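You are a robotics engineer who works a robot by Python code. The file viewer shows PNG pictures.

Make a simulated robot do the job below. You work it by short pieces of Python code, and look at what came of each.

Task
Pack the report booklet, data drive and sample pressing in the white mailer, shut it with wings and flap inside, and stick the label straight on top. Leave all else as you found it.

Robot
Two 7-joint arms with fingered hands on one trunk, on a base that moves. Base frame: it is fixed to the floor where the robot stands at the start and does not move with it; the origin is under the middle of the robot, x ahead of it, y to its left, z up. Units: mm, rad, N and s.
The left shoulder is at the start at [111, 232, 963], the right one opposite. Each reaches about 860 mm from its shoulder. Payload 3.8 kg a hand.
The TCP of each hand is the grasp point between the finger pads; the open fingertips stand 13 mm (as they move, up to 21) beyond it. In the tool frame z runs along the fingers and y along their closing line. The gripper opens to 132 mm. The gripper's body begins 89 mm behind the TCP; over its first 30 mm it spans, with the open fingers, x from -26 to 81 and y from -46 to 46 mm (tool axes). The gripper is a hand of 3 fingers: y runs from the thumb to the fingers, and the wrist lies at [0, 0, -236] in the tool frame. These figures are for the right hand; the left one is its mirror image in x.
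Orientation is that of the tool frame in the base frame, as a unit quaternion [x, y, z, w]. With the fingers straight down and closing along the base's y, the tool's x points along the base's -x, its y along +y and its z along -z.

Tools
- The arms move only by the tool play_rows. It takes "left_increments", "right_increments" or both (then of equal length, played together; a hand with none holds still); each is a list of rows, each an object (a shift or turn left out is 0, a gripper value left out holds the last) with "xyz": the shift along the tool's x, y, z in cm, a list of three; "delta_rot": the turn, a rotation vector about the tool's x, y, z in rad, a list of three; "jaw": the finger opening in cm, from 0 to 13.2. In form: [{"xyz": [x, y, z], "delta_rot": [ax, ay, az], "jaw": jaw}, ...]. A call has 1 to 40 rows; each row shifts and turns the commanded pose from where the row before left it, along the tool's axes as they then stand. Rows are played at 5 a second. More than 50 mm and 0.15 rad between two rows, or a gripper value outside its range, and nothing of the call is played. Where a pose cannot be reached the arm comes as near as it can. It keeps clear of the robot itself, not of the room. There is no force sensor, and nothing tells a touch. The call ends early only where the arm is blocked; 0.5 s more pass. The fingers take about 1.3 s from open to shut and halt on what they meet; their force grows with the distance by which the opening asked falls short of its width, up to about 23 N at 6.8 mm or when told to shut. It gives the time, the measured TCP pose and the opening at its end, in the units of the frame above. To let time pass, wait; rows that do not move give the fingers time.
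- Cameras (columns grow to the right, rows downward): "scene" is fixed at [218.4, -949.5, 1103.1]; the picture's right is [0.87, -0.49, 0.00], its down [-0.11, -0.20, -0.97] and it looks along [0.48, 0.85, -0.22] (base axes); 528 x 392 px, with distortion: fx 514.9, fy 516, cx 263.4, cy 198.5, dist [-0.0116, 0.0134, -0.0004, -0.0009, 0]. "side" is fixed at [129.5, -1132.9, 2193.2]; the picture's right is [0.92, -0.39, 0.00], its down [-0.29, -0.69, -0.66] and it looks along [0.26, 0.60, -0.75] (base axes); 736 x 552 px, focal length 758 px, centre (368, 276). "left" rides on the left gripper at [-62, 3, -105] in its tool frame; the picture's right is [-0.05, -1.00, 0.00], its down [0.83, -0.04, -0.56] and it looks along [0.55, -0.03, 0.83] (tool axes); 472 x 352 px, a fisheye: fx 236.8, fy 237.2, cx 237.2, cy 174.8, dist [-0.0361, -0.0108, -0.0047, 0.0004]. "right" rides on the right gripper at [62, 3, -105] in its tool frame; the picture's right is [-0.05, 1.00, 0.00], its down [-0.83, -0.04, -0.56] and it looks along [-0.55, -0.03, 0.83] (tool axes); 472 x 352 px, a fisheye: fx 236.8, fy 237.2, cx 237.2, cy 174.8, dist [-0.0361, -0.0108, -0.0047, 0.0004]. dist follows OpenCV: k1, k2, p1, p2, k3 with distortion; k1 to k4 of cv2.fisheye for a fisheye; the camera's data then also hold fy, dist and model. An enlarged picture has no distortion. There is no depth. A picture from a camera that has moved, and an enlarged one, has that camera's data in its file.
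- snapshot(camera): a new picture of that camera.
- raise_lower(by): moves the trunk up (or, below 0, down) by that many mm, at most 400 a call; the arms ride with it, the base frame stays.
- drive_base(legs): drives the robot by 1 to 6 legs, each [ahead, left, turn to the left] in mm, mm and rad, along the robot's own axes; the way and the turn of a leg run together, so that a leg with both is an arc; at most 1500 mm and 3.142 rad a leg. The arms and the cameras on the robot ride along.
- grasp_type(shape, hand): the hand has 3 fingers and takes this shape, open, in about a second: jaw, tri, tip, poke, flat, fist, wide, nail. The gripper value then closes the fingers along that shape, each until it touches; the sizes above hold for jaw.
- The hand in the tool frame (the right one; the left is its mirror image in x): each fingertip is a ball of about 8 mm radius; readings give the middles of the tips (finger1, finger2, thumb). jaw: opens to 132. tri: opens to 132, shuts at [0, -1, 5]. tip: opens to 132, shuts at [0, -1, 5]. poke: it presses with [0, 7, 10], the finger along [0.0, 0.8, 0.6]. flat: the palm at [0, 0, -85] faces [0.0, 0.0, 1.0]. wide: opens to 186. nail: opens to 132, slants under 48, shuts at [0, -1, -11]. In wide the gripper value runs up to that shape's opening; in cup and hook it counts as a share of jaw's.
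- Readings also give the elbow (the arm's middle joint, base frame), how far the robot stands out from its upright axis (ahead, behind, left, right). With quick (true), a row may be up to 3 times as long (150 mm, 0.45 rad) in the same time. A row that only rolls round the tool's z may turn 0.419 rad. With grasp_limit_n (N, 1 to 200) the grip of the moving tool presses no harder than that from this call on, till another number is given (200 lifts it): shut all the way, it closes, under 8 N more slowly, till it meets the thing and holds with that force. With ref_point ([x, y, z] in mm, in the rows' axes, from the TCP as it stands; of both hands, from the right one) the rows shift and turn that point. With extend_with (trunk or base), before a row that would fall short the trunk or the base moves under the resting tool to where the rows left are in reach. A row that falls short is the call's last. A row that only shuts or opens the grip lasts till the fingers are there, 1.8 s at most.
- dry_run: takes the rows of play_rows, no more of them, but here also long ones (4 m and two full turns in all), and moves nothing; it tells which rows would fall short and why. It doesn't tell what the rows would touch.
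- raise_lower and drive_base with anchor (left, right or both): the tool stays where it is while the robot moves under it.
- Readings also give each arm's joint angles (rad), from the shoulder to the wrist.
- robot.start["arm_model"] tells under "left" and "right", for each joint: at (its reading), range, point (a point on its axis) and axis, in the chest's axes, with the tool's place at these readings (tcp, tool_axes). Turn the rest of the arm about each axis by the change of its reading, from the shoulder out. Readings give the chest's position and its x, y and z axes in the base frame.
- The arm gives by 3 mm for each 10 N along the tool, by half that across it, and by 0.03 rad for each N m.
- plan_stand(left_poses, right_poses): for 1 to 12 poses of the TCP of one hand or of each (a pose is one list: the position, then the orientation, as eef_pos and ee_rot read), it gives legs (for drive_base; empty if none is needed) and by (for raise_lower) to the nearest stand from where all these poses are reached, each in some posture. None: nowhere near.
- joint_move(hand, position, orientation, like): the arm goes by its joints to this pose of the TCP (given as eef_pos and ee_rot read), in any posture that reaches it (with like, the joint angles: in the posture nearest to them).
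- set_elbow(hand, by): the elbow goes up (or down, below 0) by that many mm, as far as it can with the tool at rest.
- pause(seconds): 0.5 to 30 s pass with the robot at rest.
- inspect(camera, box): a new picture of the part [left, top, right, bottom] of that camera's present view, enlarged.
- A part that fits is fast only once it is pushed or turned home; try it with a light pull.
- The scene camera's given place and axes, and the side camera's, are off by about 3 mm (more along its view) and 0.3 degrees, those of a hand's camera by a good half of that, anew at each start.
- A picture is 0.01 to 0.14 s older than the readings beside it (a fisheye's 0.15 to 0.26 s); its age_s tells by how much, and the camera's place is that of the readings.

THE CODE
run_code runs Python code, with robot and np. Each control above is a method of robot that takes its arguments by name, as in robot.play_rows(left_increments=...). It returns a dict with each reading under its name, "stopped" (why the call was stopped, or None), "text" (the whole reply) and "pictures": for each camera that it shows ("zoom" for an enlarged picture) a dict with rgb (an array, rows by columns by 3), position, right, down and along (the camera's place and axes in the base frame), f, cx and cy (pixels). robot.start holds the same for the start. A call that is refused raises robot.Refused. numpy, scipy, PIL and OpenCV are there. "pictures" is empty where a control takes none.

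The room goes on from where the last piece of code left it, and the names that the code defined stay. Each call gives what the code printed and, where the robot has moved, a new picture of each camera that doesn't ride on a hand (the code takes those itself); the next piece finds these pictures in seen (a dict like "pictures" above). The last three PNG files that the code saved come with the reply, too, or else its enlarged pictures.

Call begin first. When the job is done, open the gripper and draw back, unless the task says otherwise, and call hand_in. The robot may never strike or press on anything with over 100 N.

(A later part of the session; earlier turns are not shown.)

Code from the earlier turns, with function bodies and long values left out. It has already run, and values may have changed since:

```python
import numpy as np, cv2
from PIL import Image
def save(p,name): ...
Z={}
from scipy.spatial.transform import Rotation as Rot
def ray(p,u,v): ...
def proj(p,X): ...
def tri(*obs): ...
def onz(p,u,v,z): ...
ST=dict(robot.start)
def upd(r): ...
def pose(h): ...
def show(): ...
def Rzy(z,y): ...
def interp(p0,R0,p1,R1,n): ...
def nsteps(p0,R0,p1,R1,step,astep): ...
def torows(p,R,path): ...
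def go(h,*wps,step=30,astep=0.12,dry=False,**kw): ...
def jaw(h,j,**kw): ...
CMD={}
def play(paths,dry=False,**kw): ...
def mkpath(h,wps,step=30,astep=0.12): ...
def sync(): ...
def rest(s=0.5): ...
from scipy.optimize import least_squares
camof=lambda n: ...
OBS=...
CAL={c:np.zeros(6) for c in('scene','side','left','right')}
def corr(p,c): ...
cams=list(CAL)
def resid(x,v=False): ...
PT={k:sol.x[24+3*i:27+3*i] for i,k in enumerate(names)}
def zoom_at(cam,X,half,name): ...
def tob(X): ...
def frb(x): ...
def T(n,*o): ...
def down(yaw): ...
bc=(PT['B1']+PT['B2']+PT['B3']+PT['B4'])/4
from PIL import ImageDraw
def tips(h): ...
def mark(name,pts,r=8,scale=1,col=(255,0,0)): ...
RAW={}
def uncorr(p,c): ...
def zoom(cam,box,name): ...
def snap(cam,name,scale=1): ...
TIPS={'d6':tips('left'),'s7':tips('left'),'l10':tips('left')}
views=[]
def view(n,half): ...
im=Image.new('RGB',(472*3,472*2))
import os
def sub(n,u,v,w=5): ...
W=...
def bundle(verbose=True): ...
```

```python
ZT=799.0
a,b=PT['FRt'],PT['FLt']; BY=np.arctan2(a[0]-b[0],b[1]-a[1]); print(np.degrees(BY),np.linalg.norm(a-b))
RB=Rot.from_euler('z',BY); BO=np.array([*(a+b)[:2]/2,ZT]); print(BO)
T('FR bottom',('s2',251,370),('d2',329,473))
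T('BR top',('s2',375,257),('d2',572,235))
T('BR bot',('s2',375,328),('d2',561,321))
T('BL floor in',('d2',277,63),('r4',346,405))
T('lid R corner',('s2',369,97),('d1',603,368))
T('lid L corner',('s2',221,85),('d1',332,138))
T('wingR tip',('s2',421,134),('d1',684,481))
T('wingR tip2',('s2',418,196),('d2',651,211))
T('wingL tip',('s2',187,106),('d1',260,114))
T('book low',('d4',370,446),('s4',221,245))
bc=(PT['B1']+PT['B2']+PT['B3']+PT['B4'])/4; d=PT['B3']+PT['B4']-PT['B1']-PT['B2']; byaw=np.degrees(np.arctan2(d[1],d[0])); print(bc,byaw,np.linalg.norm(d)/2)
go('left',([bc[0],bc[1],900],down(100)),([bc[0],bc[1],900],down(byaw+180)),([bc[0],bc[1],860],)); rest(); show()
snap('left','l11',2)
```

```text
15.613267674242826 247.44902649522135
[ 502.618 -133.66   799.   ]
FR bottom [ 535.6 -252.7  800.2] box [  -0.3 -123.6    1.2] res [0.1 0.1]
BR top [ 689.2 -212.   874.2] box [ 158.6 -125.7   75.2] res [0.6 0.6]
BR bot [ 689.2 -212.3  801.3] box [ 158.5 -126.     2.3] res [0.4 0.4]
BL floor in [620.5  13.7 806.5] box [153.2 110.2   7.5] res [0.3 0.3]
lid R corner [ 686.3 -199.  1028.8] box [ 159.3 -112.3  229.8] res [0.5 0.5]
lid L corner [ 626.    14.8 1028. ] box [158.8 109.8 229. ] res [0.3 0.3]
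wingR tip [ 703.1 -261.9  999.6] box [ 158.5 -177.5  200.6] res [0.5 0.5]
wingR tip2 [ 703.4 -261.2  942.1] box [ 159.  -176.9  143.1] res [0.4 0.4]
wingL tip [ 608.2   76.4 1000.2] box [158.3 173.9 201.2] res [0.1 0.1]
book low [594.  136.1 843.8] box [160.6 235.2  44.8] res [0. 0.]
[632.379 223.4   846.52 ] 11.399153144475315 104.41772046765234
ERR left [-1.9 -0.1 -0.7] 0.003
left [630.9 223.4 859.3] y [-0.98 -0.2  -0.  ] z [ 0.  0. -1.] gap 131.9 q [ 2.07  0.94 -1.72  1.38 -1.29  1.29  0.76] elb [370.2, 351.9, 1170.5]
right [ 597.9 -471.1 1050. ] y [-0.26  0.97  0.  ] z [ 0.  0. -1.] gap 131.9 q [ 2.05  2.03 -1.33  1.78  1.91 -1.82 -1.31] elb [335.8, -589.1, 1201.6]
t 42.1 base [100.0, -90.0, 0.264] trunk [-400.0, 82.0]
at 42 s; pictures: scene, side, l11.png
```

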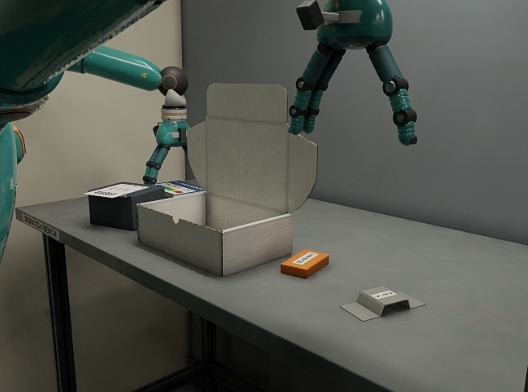

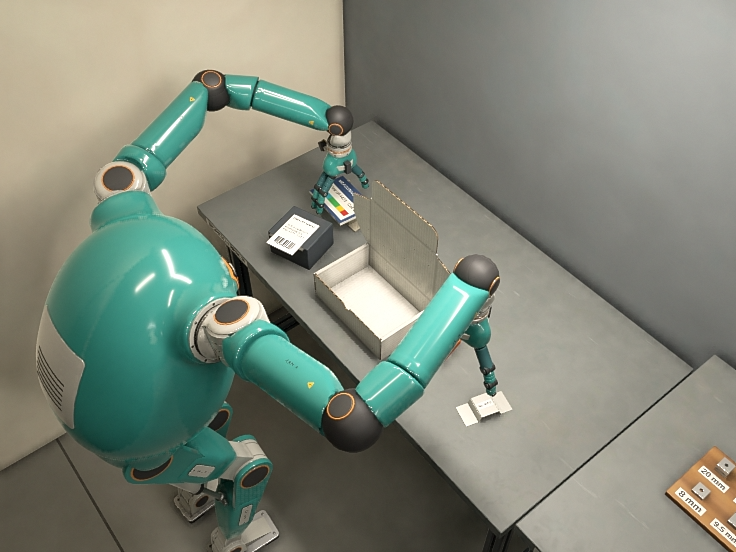

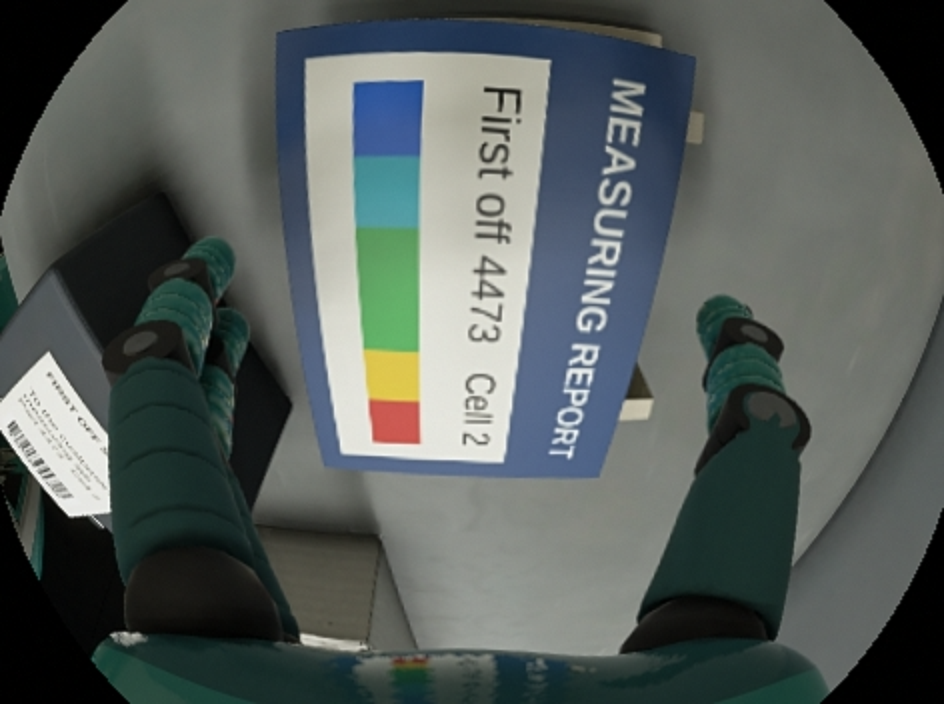

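```python
BY=np.radians(15.25); RB=Rot.from_euler('z',BY)
jaw('left',116); print(ST['left_finger_gap'],ST['left_fingertips'])
tz=np.mean([t[2] for t in ST['left_fingertips']])
go('left',([bc[0]+1,bc[1],842+tz+1.5],),step=10); rest(); show()
jaw('left',90,grasp_limit_n=12); rest(); print(ST['left_finger_gap'],ST['left_fingertips']); print(np.round(tips('left'),1))
snap('left','l12',2); zoom_at('side',bc,35,'d7')
```

```text
115.0 [[-12.0, 64.2, 6.1], [11.8, 64.2, 5.7], [-0.6, -64.8, 4.9]]
left [632.1 223.1 848.6] y [-0.98 -0.2  -0.  ] z [ 0.  0. -1.] gap 115.1 q [ 2.05  0.93 -1.72  1.37 -1.3   1.27  0.76] elb [374.5, 351.1, 1163.4]
right [ 597.9 -471.1 1050. ] y [-0.26  0.97  0.  ] z [ 0.  0. -1.] gap 131.9 q [ 2.05  2.03 -1.33  1.78  1.91 -1.82 -1.31] elb [335.8, -589.1, 1201.6]
t 44.4 base [100.0, -90.0, 0.264] trunk [-400.0, 82.0]
102.7 [[-12.5, 57.5, 6.5], [12.1, 58.1, 5.3], [0.2, -58.7, 4.7]]
[[573.2 224.2 842.2]
 [577.4 200.  843.4]
 [689.6 234.5 844.6]]
at 46 s; pictures: scene, side, l12.png, d7.png
```

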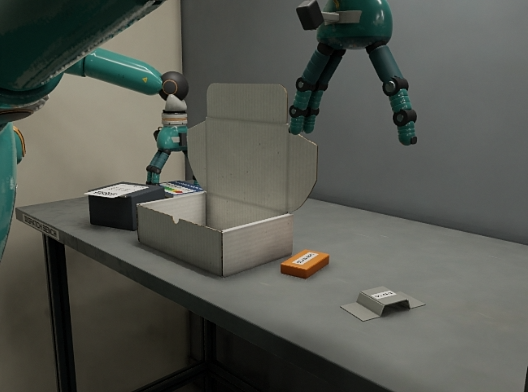

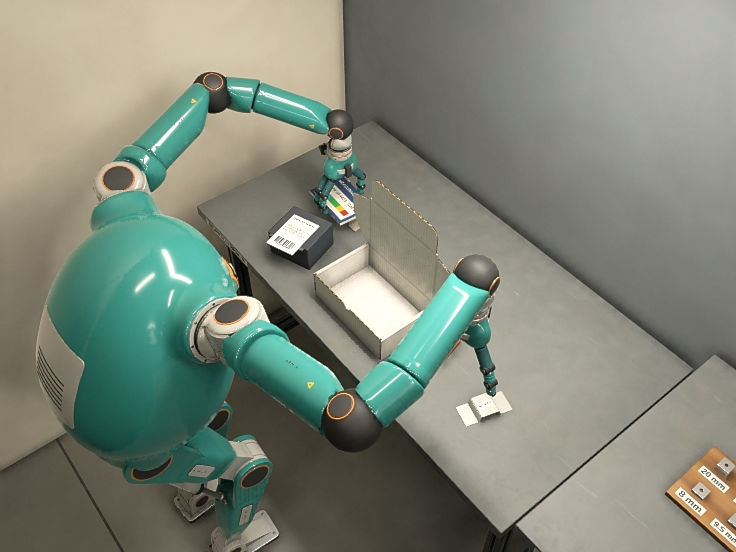

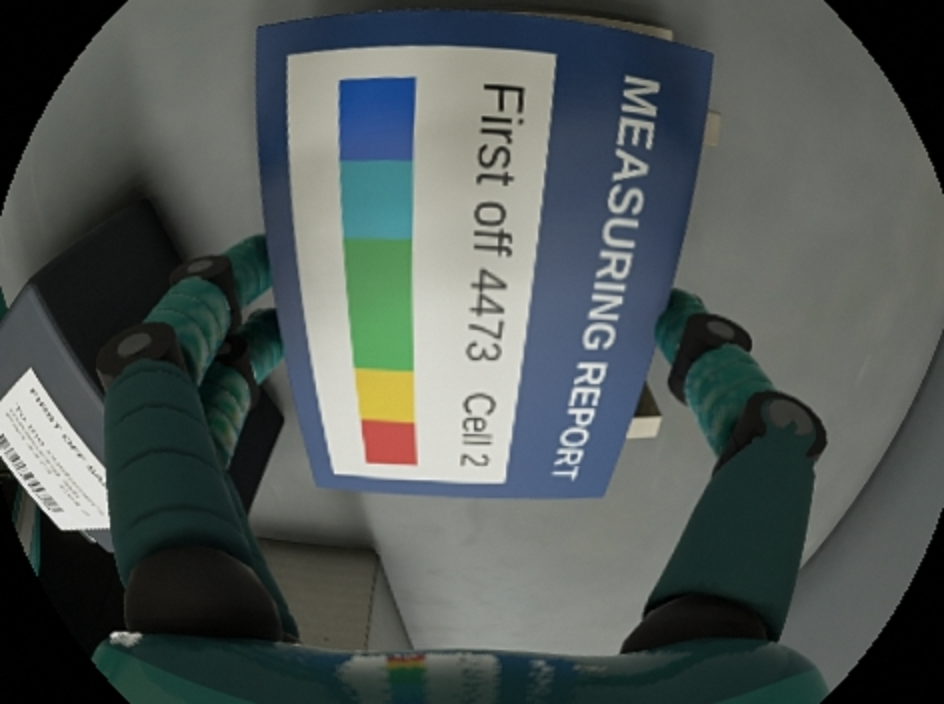

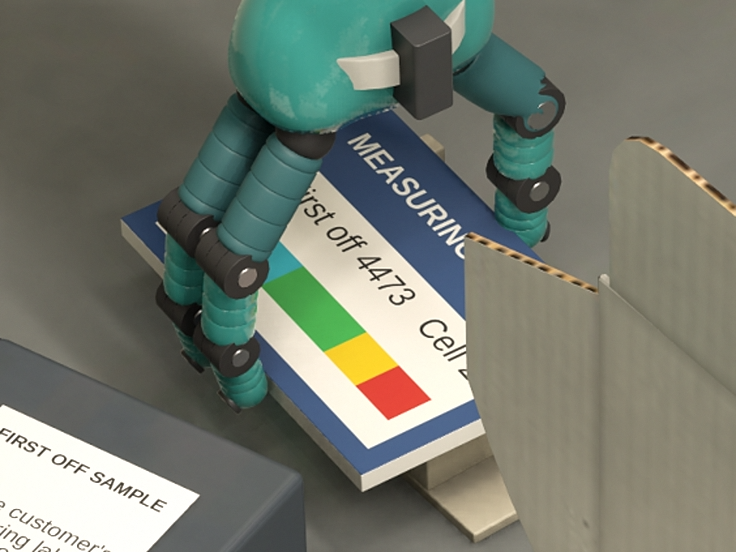

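```python
print(tob(pose('left')[0]))
go('left',(CMD['left'][0]+[0,0,25],),step=8); print(ST['left_finger_gap'])
go('left',(frb([215,309,140]),),(frb([60,300,140]),down(195.25)),(frb([60,0,140]),),(frb([79,0,110]),),step=22); rest(); show()
print(tob(pose('left')[0]))
snap('left','l13',2); zoom_at('side',frb([80,0,90]),70,'d8')
```

```text
[218.692 310.263  50.   ]
ERR left [-2.  -1.4 -2.2] 0.003
102.6
left [ 579.8 -113.5  907.9] y [-0.96 -0.26 -0.  ] z [ 0. -0. -1.] gap 102.5 q [ 2.31  0.29 -1.63  1.27 -1.18  1.34  1.4 ] elb [429.2, 140.0, 1205.1]
right [ 598.9 -471.3 1049.5] y [-0.26  0.97  0.  ] z [ 0.  0. -1.] gap 131.9 q [ 2.04  2.03 -1.34  1.78  1.91 -1.81 -1.31] elb [336.9, -591.2, 1207.3]
t 53.6 base [100.0, -90.0, 0.264] trunk [-400.0, 82.0]
[ 79.767  -0.851 108.9  ]
at 54 s; pictures: scene, side, l13.png, d8.png
```

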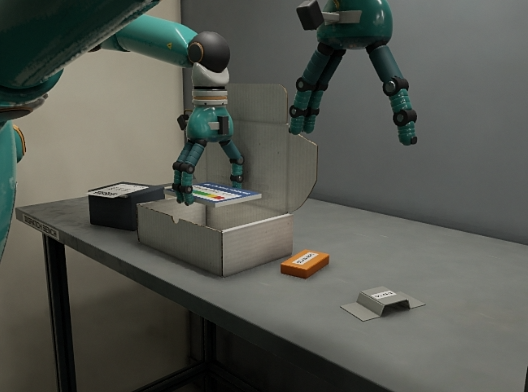

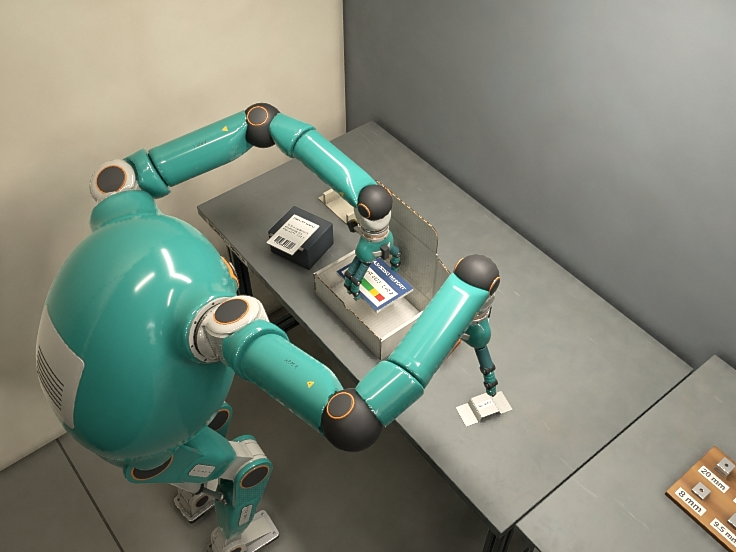

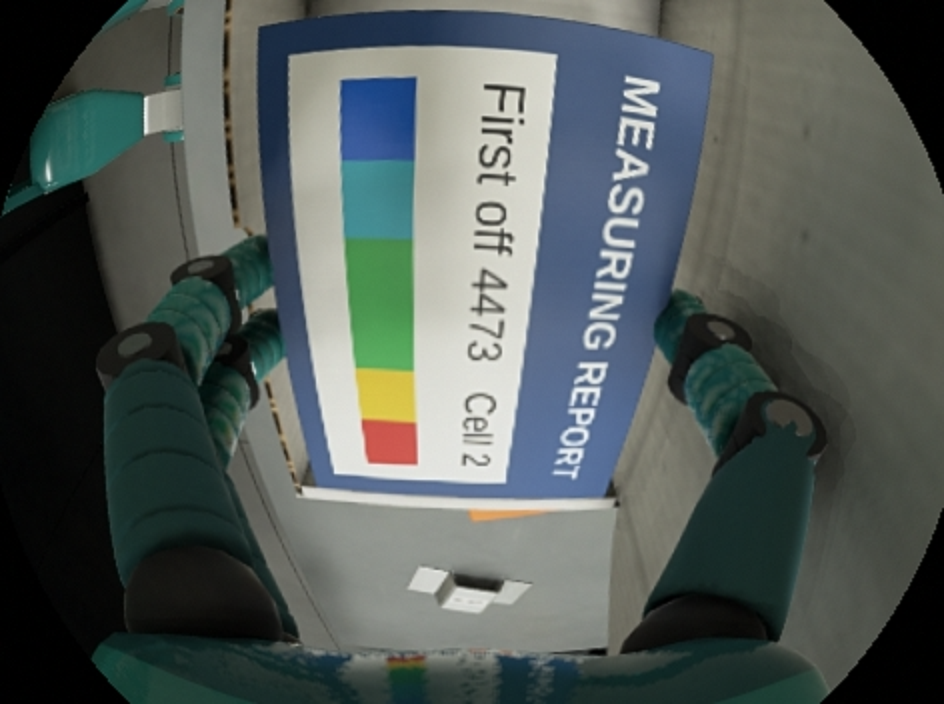

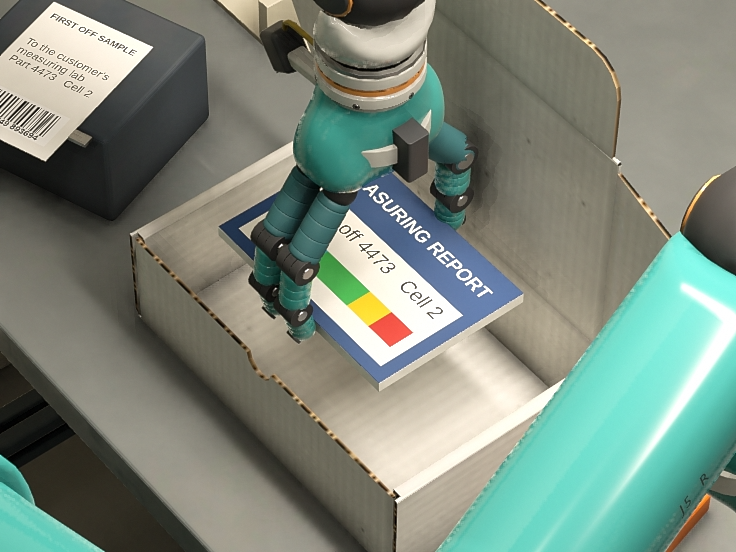

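```python
def onplane(n,u,v,P0,N,s=1):
    o,d=ray(Z[n],(u+.5)/s-.5,(v+.5)/s-.5); return o+d*((np.array(P0)-o)@N)/(d@N)
p,R=pose('left'); xa=R.apply([1,0,0])
for uv,x in [((201,268),-23),((134,345),-24),((720,328),-11),((783,412),-12),((172,275),-20),((97,350),-20),((750,335),-8),((827,430),-8)]:
    X=onplane('l13',*uv,p+xa*x,xa,2); print(uv,R.inv().apply(X-p).round(1),tob(X).round(1))
for uv in [(226,100),(237,225),(296,485),(300,497),(617,507)]:
    print(uv,tob(onplane('l13',*uv,[0,0,874],np.array([0,0,1]),2)).round(1))
```

```text
(201, 268) [-23.   59.2 -22.3] [ 20.5  22.2 130.9]
(134, 345) [-24.   55.5 -53.4] [ 24.1  23.4 162. ]
(720, 328) [-11.  -57.7 -17. ] [137.4  10.3 126. ]
(783, 412) [-12.  -57.5 -48.8] [137.1  11.4 157.9]
(172, 275) [-20.   70.6 -19. ] [  9.1  19.2 127.5]
(97, 350) [-20.   70.5 -50. ] [  9.1  19.4 158.5]
(750, 335) [ -8.  -70.1 -14. ] [149.8   7.2 123.1]
(827, 430) [ -8.  -72.6 -50.4] [152.1   7.4 159.6]
(226, 100) [ 0.3 55.4 75. ]
(237, 225) [ 0.4 12.5 75. ]
(296, 485) [  -0.2 -115.8   75. ]
(300, 497) [  -0.2 -125.3   75. ]
(617, 507) [ 157.5 -123.7   75. ]
at 54 s; pictures: none, as the robot has not moved
```

```python
go('left',(frb([77.7,1,60]),),step=12); rest(); print(tob(pose('left')[0]))
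e=tob(pose('left')[0])-[77.7,1,60]
go('left',(frb(np.array([78.3,0,18.5])-e),),step=8); rest(); print(tob(pose('left')[0]),ST['left_finger_gap'])
snap('left','l14',2); zoom_at('side',frb([80,0,60]),70,'d8')
```

```text
[77.636  0.456 60.5  ]
[78.89  -1.027 18.3  ] 101.5
at 57 s; pictures: scene, side, l14.png, d8.png
```

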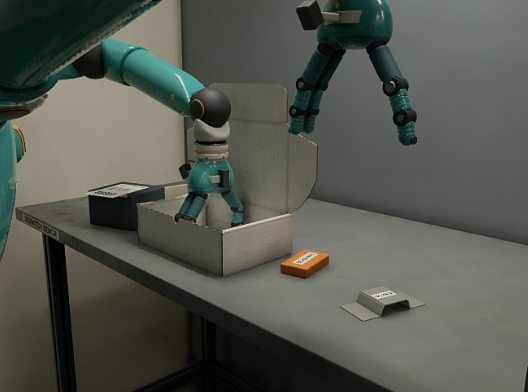

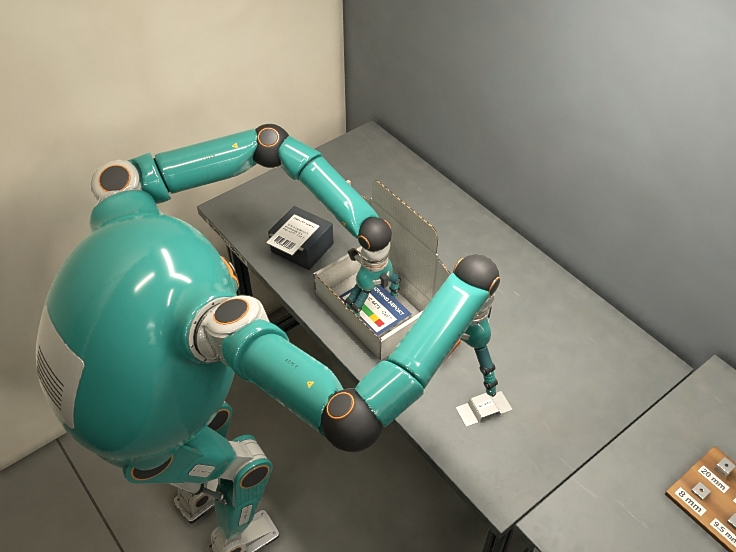

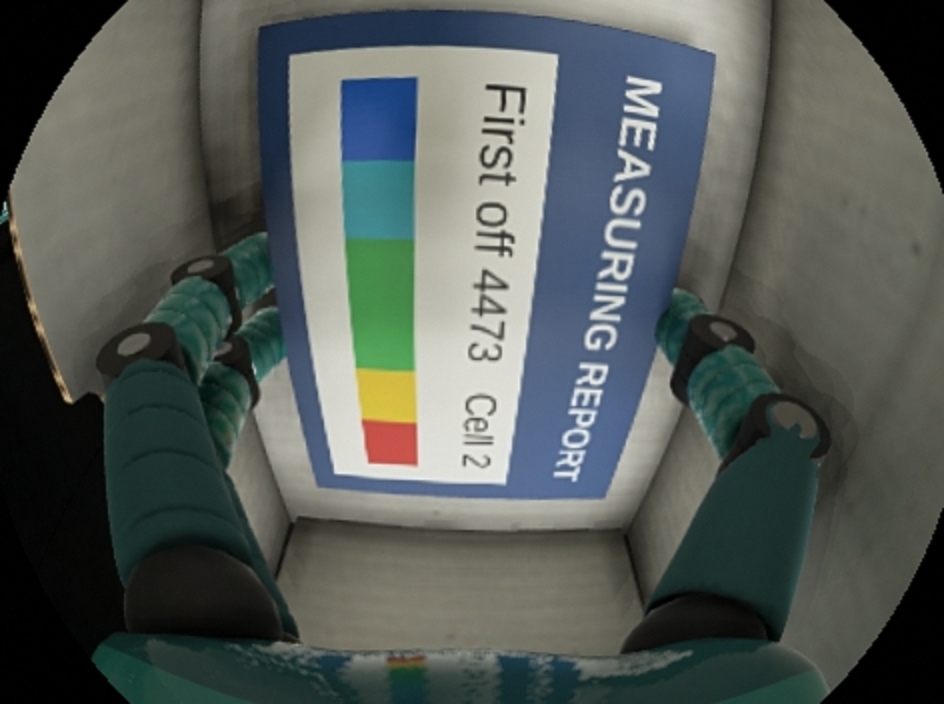

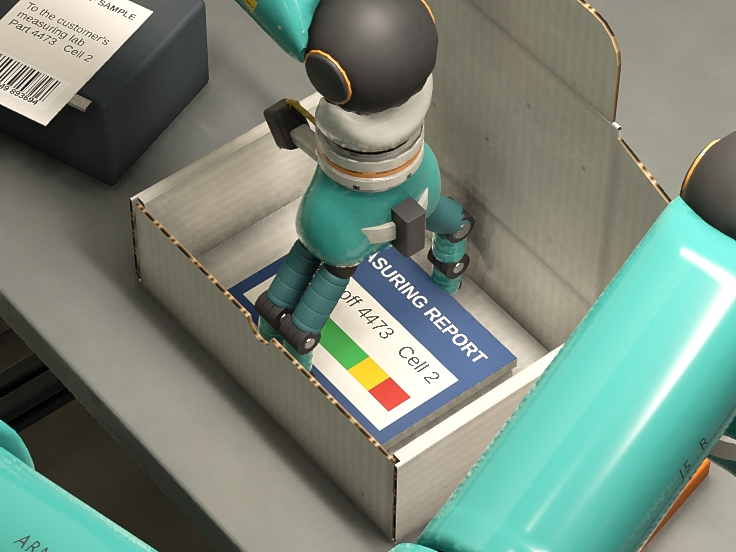

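```python
jaw('left',109); rest(); print(ST['left_finger_gap'],ST['left_fingertips'])
go('left',(CMD['left'][0]+[0,0,25],),step=8)
go('left',(CMD['left'][0]+[0,0,90],None,100),step=15); rest()
snap('left','l15',2)
go('left',(frb([40,100,190]),),(frb([20,300,220]),down(150)))
zoom_at('side',frb([80,0,60]),70,'d8')
```

```text
108.4 [[-12.0, 61.3, 4.7], [12.7, 61.9, 4.7], [0.0, -63.3, 4.3]]
at 65 s; pictures: scene, side, l15.png, d8.png
```

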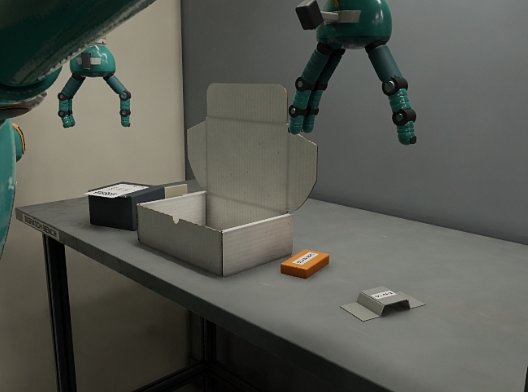

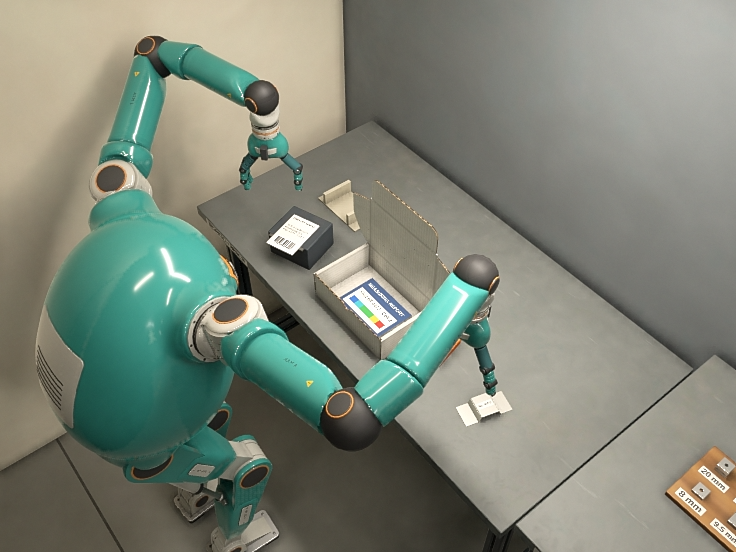

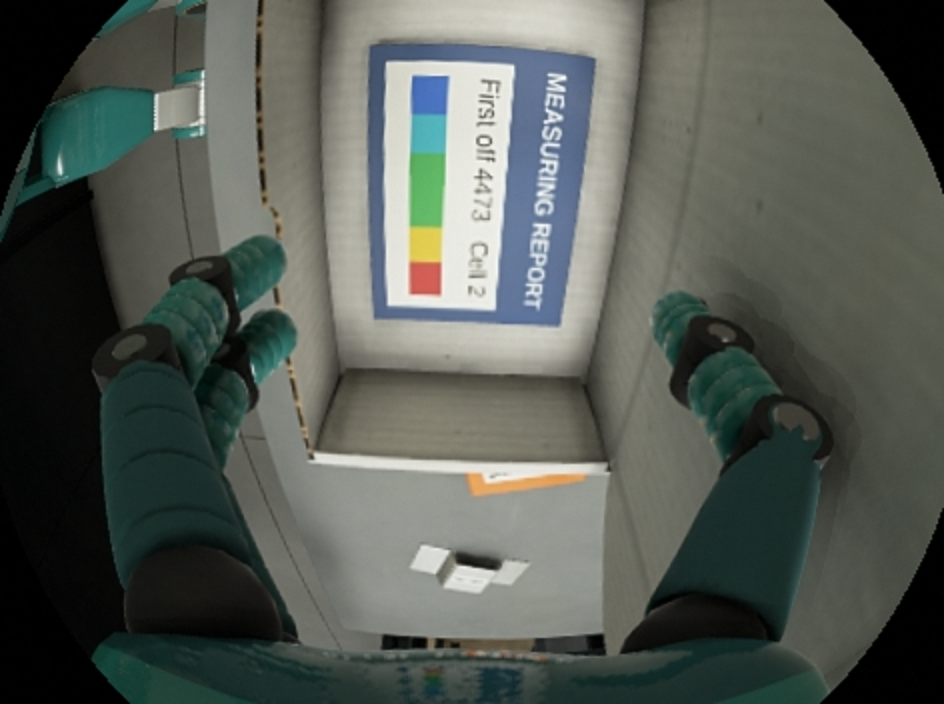

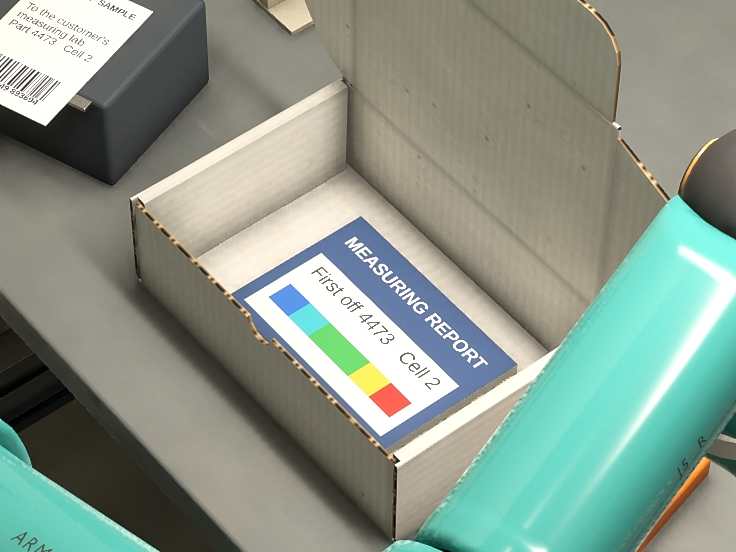

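```python
go('right',([600,-480,960],down(141))); rest()
def outline(h,cam='scene',half=62):
    p,R=pose(h); zoom_at(cam,p+R.apply([0,0,-60]),half,'s_t'); q=Z['s_t']
    # rectify onto tool y-z plane, 2 px/mm
    ys=np.arange(-100,100,0.5); zs=np.arange(-170,40,0.5)
    src=np.array([proj(q,p+R.apply([0,y,z])) for y,z in[(-100,-170),(100,-170),(100,40),(-100,40)]],np.float32)
    H=cv2.getPerspectiveTransform(src,np.float32([[0,0],[400,0],[400,420],[0,420]]))
    im=cv2.warpPerspective(q['rgb'],H,(400,420)); im=np.clip(im*1.7,0,255).astype(np.uint8)
    for y in range(-100,101,20): cv2.line(im,(200+2*y,0),(200+2*y,420),(255,255,0) if y==0 else (120,120,120),1)
    for z in range(-160,41,20): cv2.line(im,(0,340+2*z),(400,340+2*z),(255,255,0) if z==0 else (120,120,120),1)
    os.remove('s_t.png'); return im
ims=[]
for j in (60,30,0):
    jaw('right',j); rest(); print(j,ST['right_fingertips']); ims.append(outline('right',half=72))
for s in ('poke','flat','fist'):
    upd(robot.grasp_type(shape=s,hand='right')); rest(); print(s,ST['right_finger_gap'],ST['right_fingertips']); ims.append(outline('right',half=72))
upd(robot.grasp_type(shape='jaw',hand='right'))
Image.fromarray(np.vstack([np.hstack(ims[:3]),np.hstack(ims[3:])])).save('m.png'); show()
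```

```text
60 [[12.0, 38.8, 4.8], [-11.7, 37.9, 5.0], [0.5, -37.9, 4.0]]
30 [[12.7, 22.5, 5.9], [-12.0, 21.7, 5.8], [0.0, -24.4, 3.7]]
0 [[11.8, 2.0, 2.2], [-12.2, 2.1, 2.5], [1.1, -0.8, 1.9]]
poke 0.1 [[12.3, 16.1, -19.1], [-12.2, 16.1, -19.5], [0.8, 24.9, -16.0]]
flat 0.1 [[12.1, 14.1, 13.5], [-11.5, 14.1, 14.3], [0.1, 20.9, 2.1]]
fist 0.1 [[11.7, -35.4, -76.5], [-12.3, -35.3, -75.0], [-0.1, 8.9, -6.8]]
left [ 442.9  158.9 1017.7] y [-0.87  0.5  -0.  ] z [ 0. -0. -1.] gap 96.2 q [ 2.32  1.3  -1.45  2.13 -1.11  1.54  0.54] elb [274.4, 409.0, 1250.0]
right [ 600.1 -479.9  959.2] y [-0.78  0.63  0.  ] z [-0.01 -0.   -1.  ] gap 57.8 q [ 1.95  2.07 -1.52  1.87  1.85 -1.54 -1.97] elb [325.8, -593.7, 1198.9]
t 79.7 base [100.0, -90.0, 0.264] trunk [-400.0, 82.0]
at 80 s; pictures: scene, side, m.png
```

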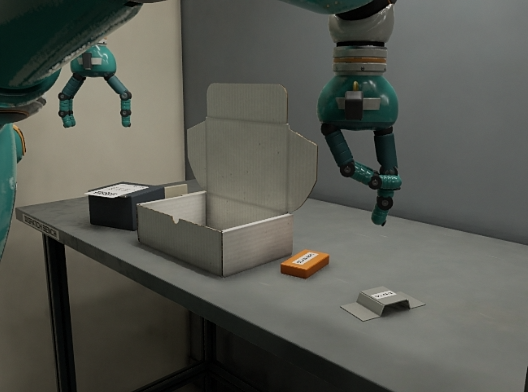

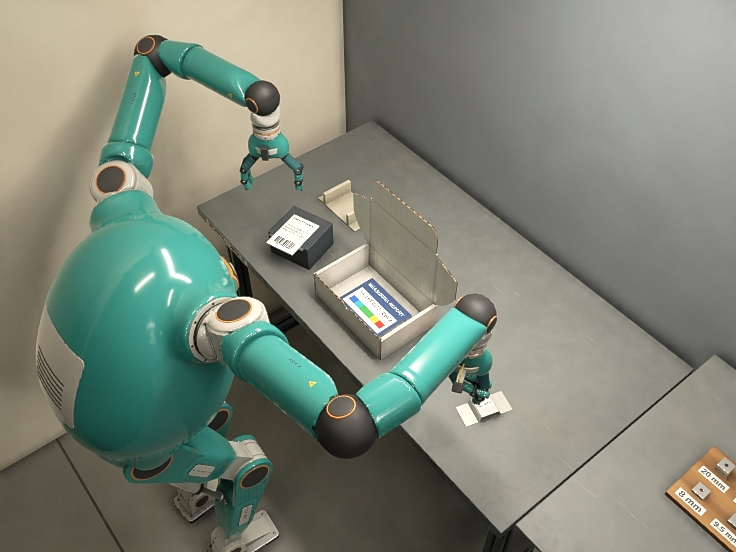

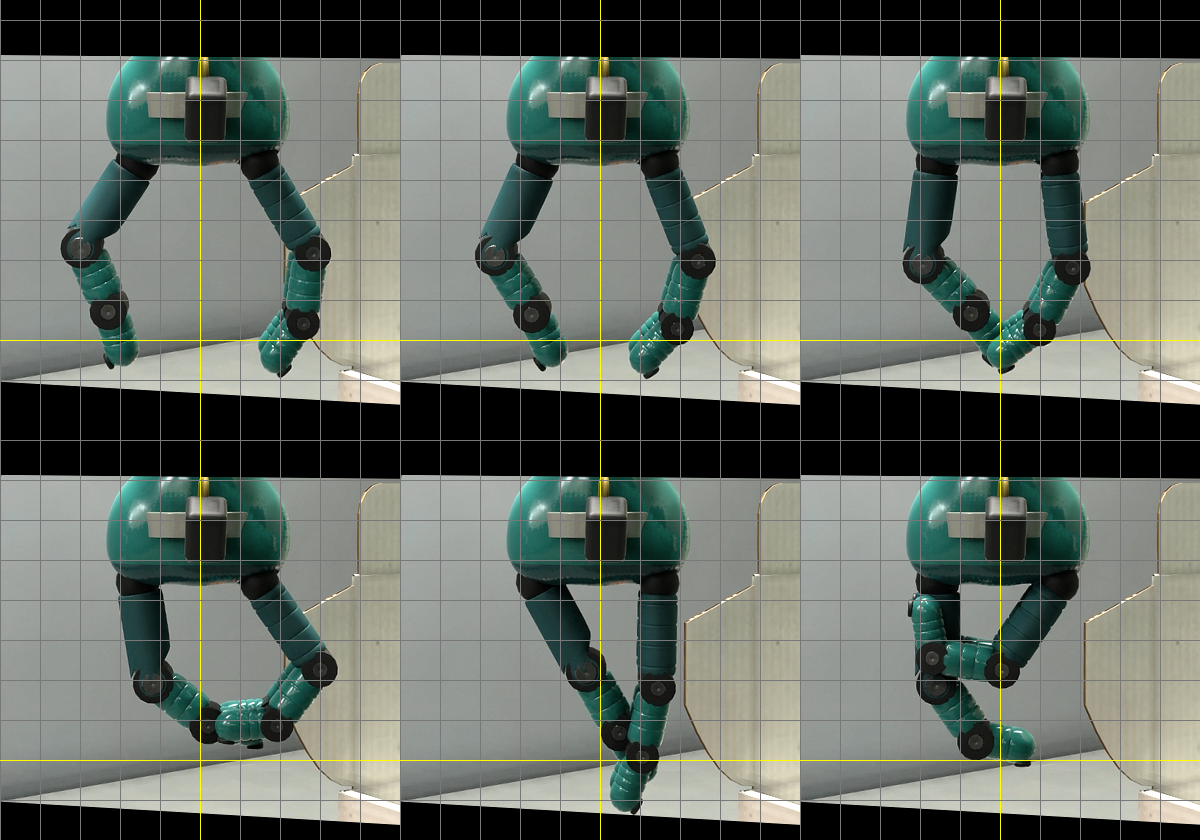

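```python
print(ST['right_fingertips'],ST['right_shape'])
jaw('right',132); rest(1.0); print(ST['right_finger_gap'],ST['right_fingertips'])
Image.fromarray(outline('right',half=72)).save('m.png')
```

```text
[[12.1, -45.4, -31.4], [-11.6, -46.0, -32.2], [0.8, -32.6, 14.4]] jaw
57.8 [[11.8, -44.9, -28.9], [-12.2, -44.7, -28.7], [-0.2, -29.8, 14.1]]
at 85 s; pictures: scene, side, m.png
```

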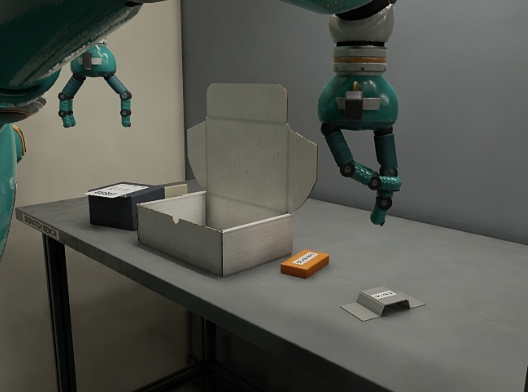

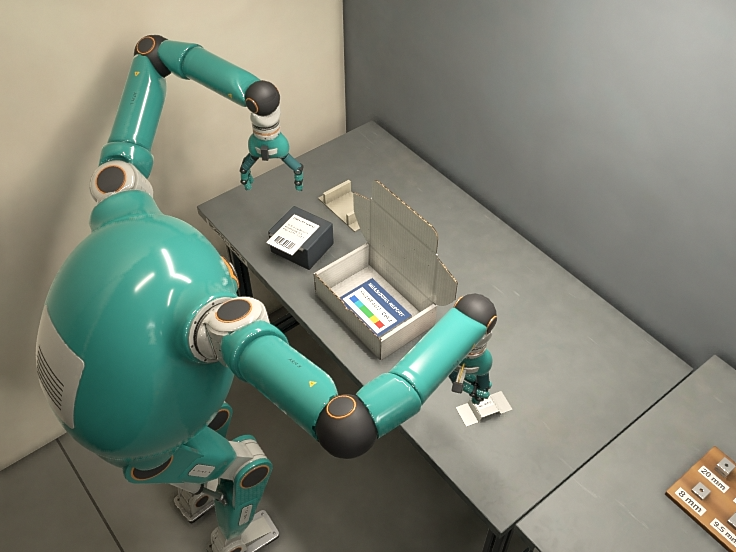

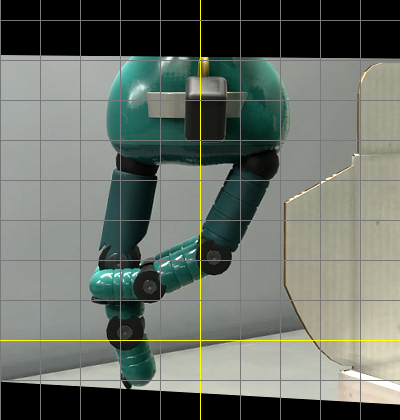

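```python
snap('right','r9',2)
for s in ('wide','tri'):
    r=upd(robot.grasp_type(shape=s,hand='right')); rest(1.0); print(s,ST['right_finger_gap'],ST['right_fingertips'])
    if ST['right_fingertips'][0][1]>40: break
print(r['text'][:200])
Image.fromarray(outline('right',half=72)).save('m.png')
```

```text
wide 56.4 [[11.5, -44.3, -25.7], [-12.1, -43.5, -26.4], [-0.1, -23.0, 10.4]]
tri 57.9 [[11.5, -44.3, -25.7], [-12.1, -43.5, -26.4], [0.1, -24.7, 13.2]]
time_s: 90.8
left_eef_pos: [442.9, 158.9, 1017.7]
left_ee_rot: [-0.5, 0.866, -0.002, 0.0]
left_finger_gap: 96.2
left_shape: jaw
left_fingertips: [[-12.5, 58.2, 5.1], [12.1, 57.7, 4.7], [0.3, -59.5, 4.
at 93 s; pictures: scene, side, r9.png, m.png
```

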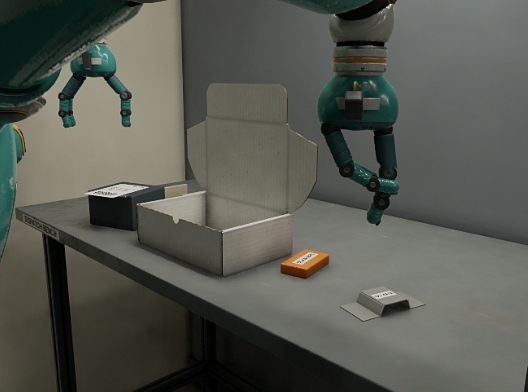

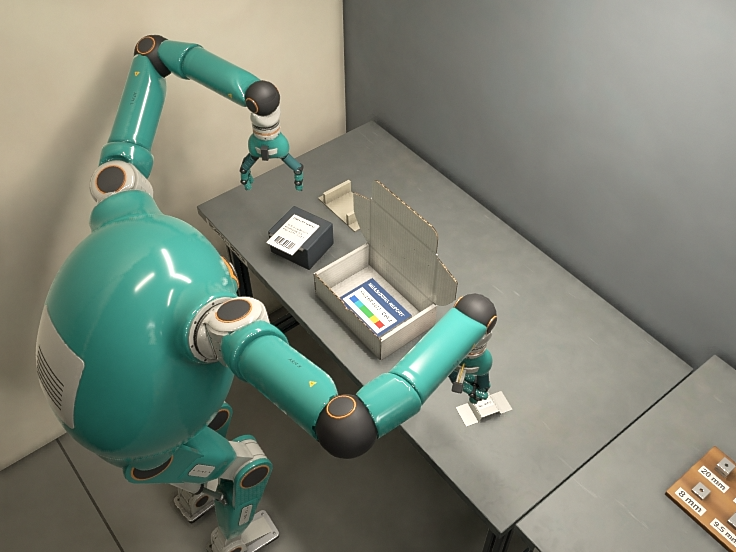

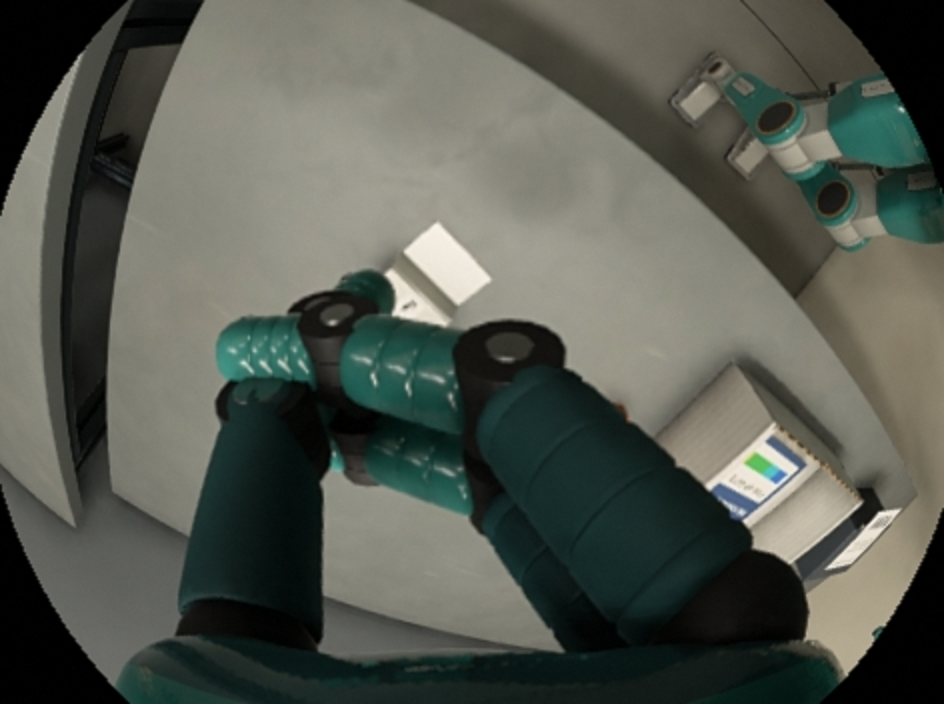

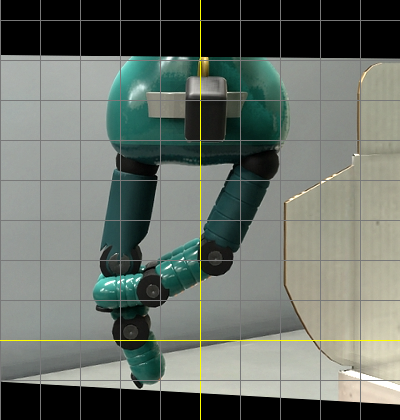

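```python
jaw('right',132,grasp_limit_n=200); print(ST['right_finger_gap'],ST['right_fingertips'])
ims=[]
for s in ('fist','poke','flat','wide'):
    r=upd(robot.grasp_type(shape=s,hand='right')); rest(1.0); print(s,ST['right_finger_gap'],ST['right_fingertips']); ims.append(outline('right',half=72))
Image.fromarray(np.hstack(ims)).save('m.png')
```

```text
57.7 [[11.7, -42.6, -25.1], [-11.4, -42.3, -24.1], [0.5, -24.5, 12.7]]
fist 0.0 [[12.6, -34.1, -75.9], [-11.7, -33.7, -76.6], [0.1, 7.6, -6.4]]
poke 0.0 [[12.6, -13.7, -42.9], [-12.1, -14.3, -43.2], [0.5, 41.1, -21.5]]
flat 126.0 [[12.5, -11.8, 6.0], [-12.2, -12.3, 6.2], [0.1, 26.7, -1.2]]
wide 185.7 [[12.1, 101.5, -12.9], [-12.7, 101.7, -12.0], [-0.2, -101.6, -16.5]]
at 105 s; pictures: scene, side, m.png
```

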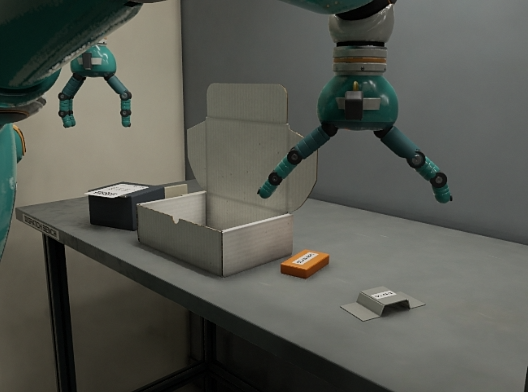

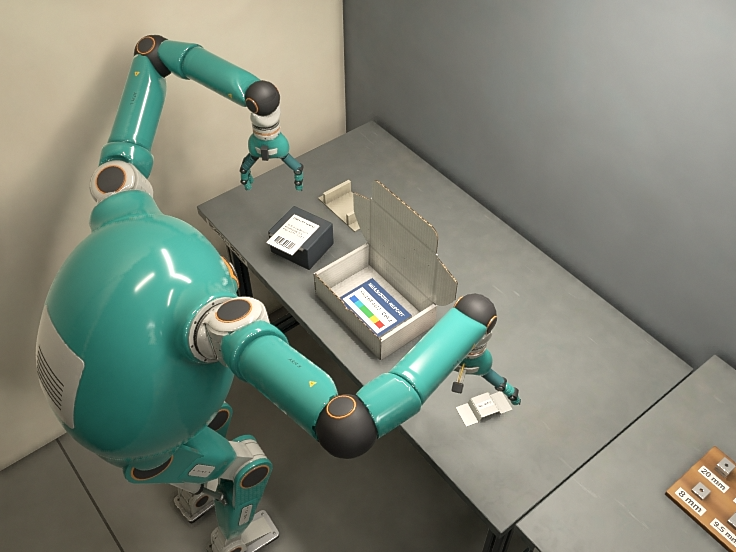

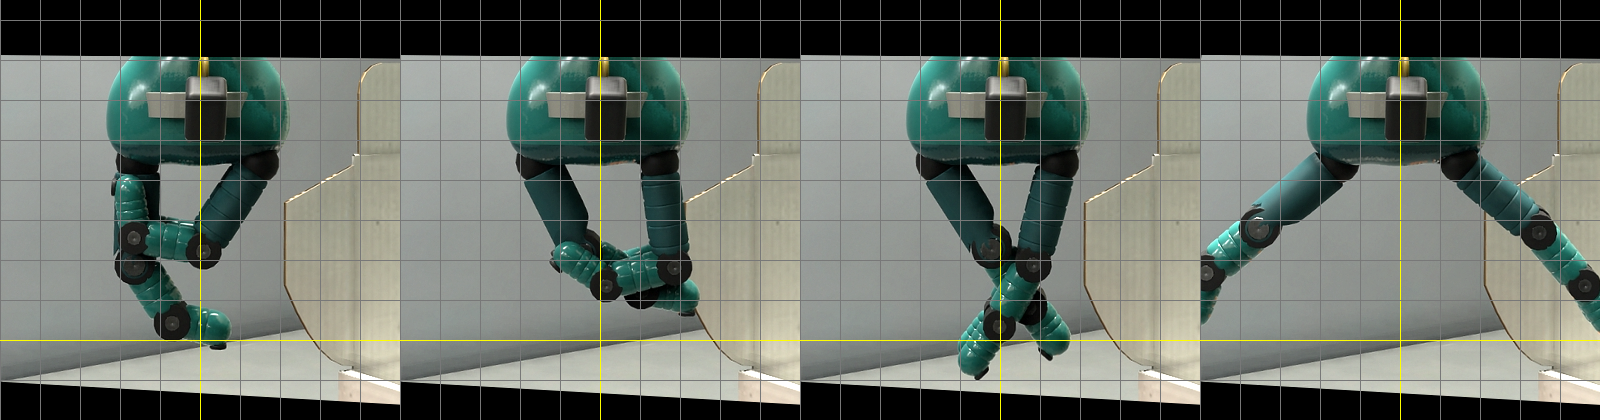

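```python
upd(robot.grasp_type(shape='jaw',hand='right')); jaw('right',102); rest(); print(ST['right_finger_gap'],ST['right_fingertips'])
dc=(PT['dl1']+PT['dl2']+PT['dl3']+PT['dl4'])/4
for n,*o in [('a',('s3',33,131),('d3',151,150)),('b',('s3',111,151),('d3',229,199)),('c',('s3',183,102),('d3',326,89)),('d',('s3',110,86),('d3',249,42))]: T(n,*o)
print(dc,tob(dc))
def tilt(yaw,t):  # y horizontal at yaw, hand body leaning towards tool +x by t degrees
    return down(yaw)*Rot.from_euler('y',-t,degrees=True)
Rd=tilt(208.5,15); print(Rd.as_matrix())
gd=np.array([dc[0],dc[1],ZT+12.6])+down(208.5).apply([2,0,0])-Rd.apply([0,0,5.2])
go('right',(gd-Rd.apply([0,0,110])+[0,-30,0],Rd),(gd,),dry=True)
go('right',(gd-Rd.apply([0,0,110])+[0,-30,0],Rd),(gd-Rd.apply([0,0,45]),),step=20); rest(); show()
snap('right','r10',2); zoom_at('scene',gd+[0,0,90],75,'s8')
```

```text
101.2 [[12.7, 59.1, 5.2], [-11.3, 58.5, 5.2], [-0.3, -60.0, 4.4]]
a [ 625.4 -279.2  815. ] box [  80.2 -172.7   16. ] res [0.1 0.1]
b [ 647.9 -318.4  813.1] box [  91.6 -216.4   14.1] res [0.2 0.2]
c [ 720.2 -280.2  815.4] box [ 171.3 -198.6   16.4] res [0.1 0.1]
d [ 698.5 -240.4  816.3] box [ 160.9 -154.5   17.3] res [0.5 0.5]
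[ 673.536 -278.817  816.793] [ 126.719 -185.003   17.793]
[[ 0.461 -0.879 -0.123]
 [-0.849 -0.477  0.227]
 [-0.259  0.    -0.966]]
every row is in reach
right fingertips at the last pose, as now bent (base frame): [[627.0, -319.0, 809.0], [617.0, -298.0, 815.0], [726.0, -252.0, 813.0]]
ERR right [2.  1.9 0.6] 0.003
left [ 442.9  158.9 1017.7] y [-0.87  0.5  -0.  ] z [ 0. -0. -1.] gap 96.2 q [ 2.34  1.3  -1.46  2.13 -1.1   1.54  0.53] elb [273.4, 406.8, 1247.6]
right [ 682.7 -290.1  861. ] y [-0.88 -0.48  0.  ] z [-0.12  0.23 -0.97] gap 101.2 q [ 1.32  1.44 -0.85  1.6   1.82 -1.49 -2.91] elb [470.7, -524.3, 1093.0]
t 112.3 base [100.0, -90.0, 0.264] trunk [-400.0, 82.0]
at 112 s; pictures: scene, side, r10.png, s8.png
```

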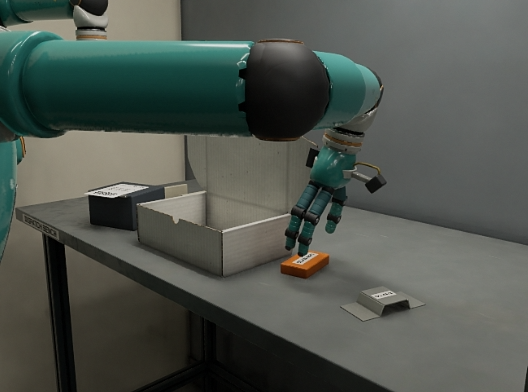

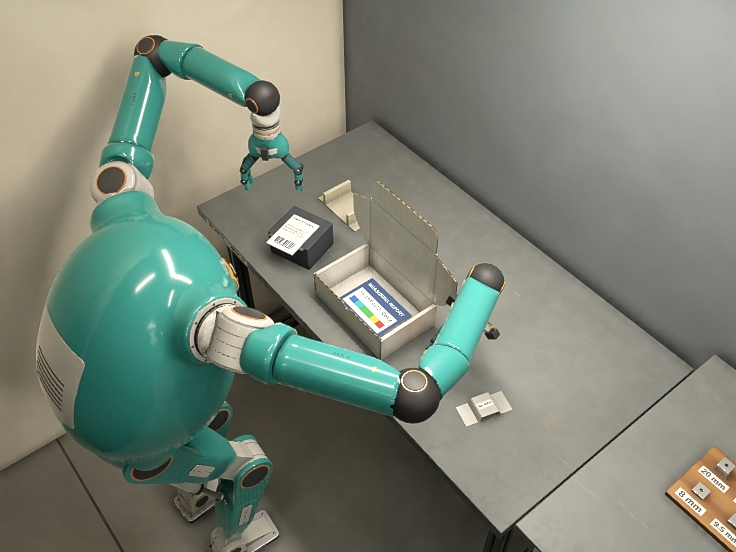

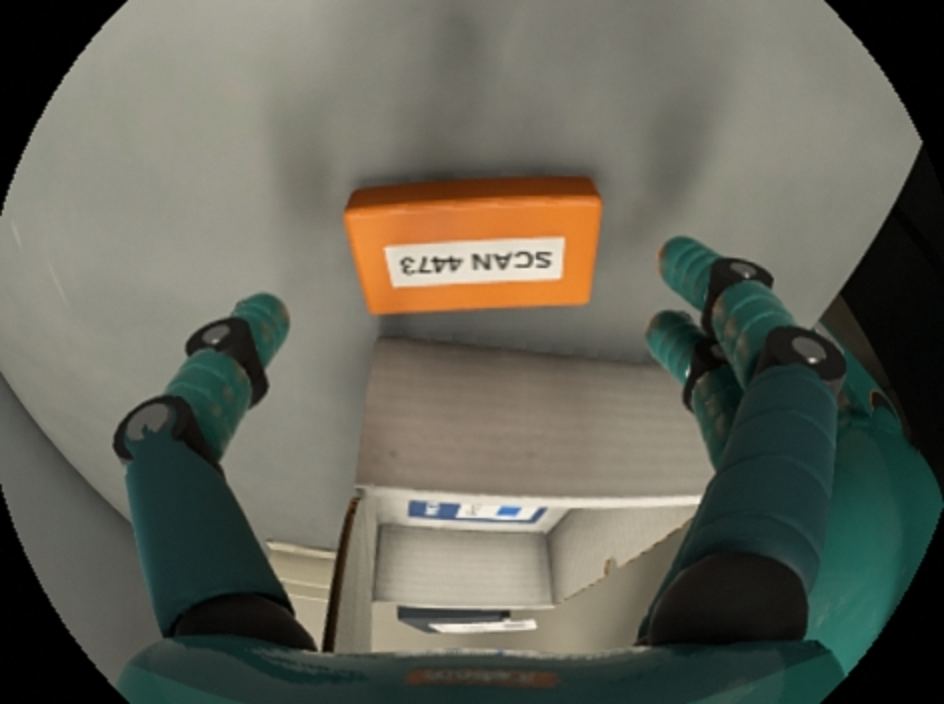

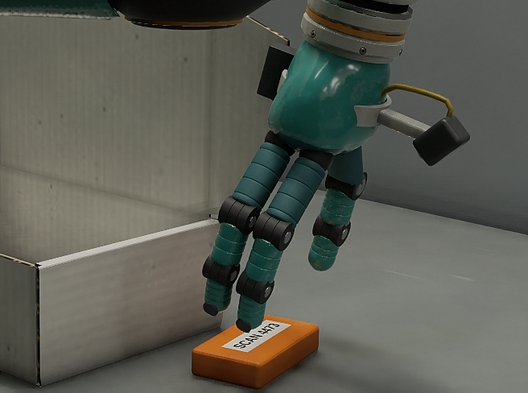

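```python
up=np.array([0,0,1.])
c=np.mean([onplane('r10',*uv,[0,0,816.8],up,2) for uv in[(385,246),(565,237),(562,279),(392,287)]],0); print(c,dc)
e=pose('right')[0]-CMD['right'][0]
gd2=gd+np.append((c-dc)[:2]*0.7,0)-e*[1,1,0.5]
go('right',(gd2,),step=8); rest(); print(pose('right')[0]-gd, np.round(tips('right'),1))
jaw('right',70,grasp_limit_n=14); rest(); print(ST['right_finger_gap'],np.round(tips('right'),1))
go('right',(gd2-Rd.apply([0,0,30]),),step=8); rest(); print(ST['right_finger_gap'])
snap('right','r10',2); zoom_at('scene',gd+[0,0,70],65,'s8')
```

```text
[ 674.367 -277.479  816.8  ] [ 673.536 -278.817  816.793]
[-2.033 -0.442 -0.223] [[ 626.4 -320.1  808.4]
 [ 615.8 -299.4  814.6]
 [ 725.1 -252.3  811.9]]
78.6 [[ 635.7 -314.1  809.5]
 [ 625.6 -294.3  815.7]
 [ 715.3 -257.3  811.8]]
77.8
at 118 s; pictures: scene, side, r10.png, s8.png
```

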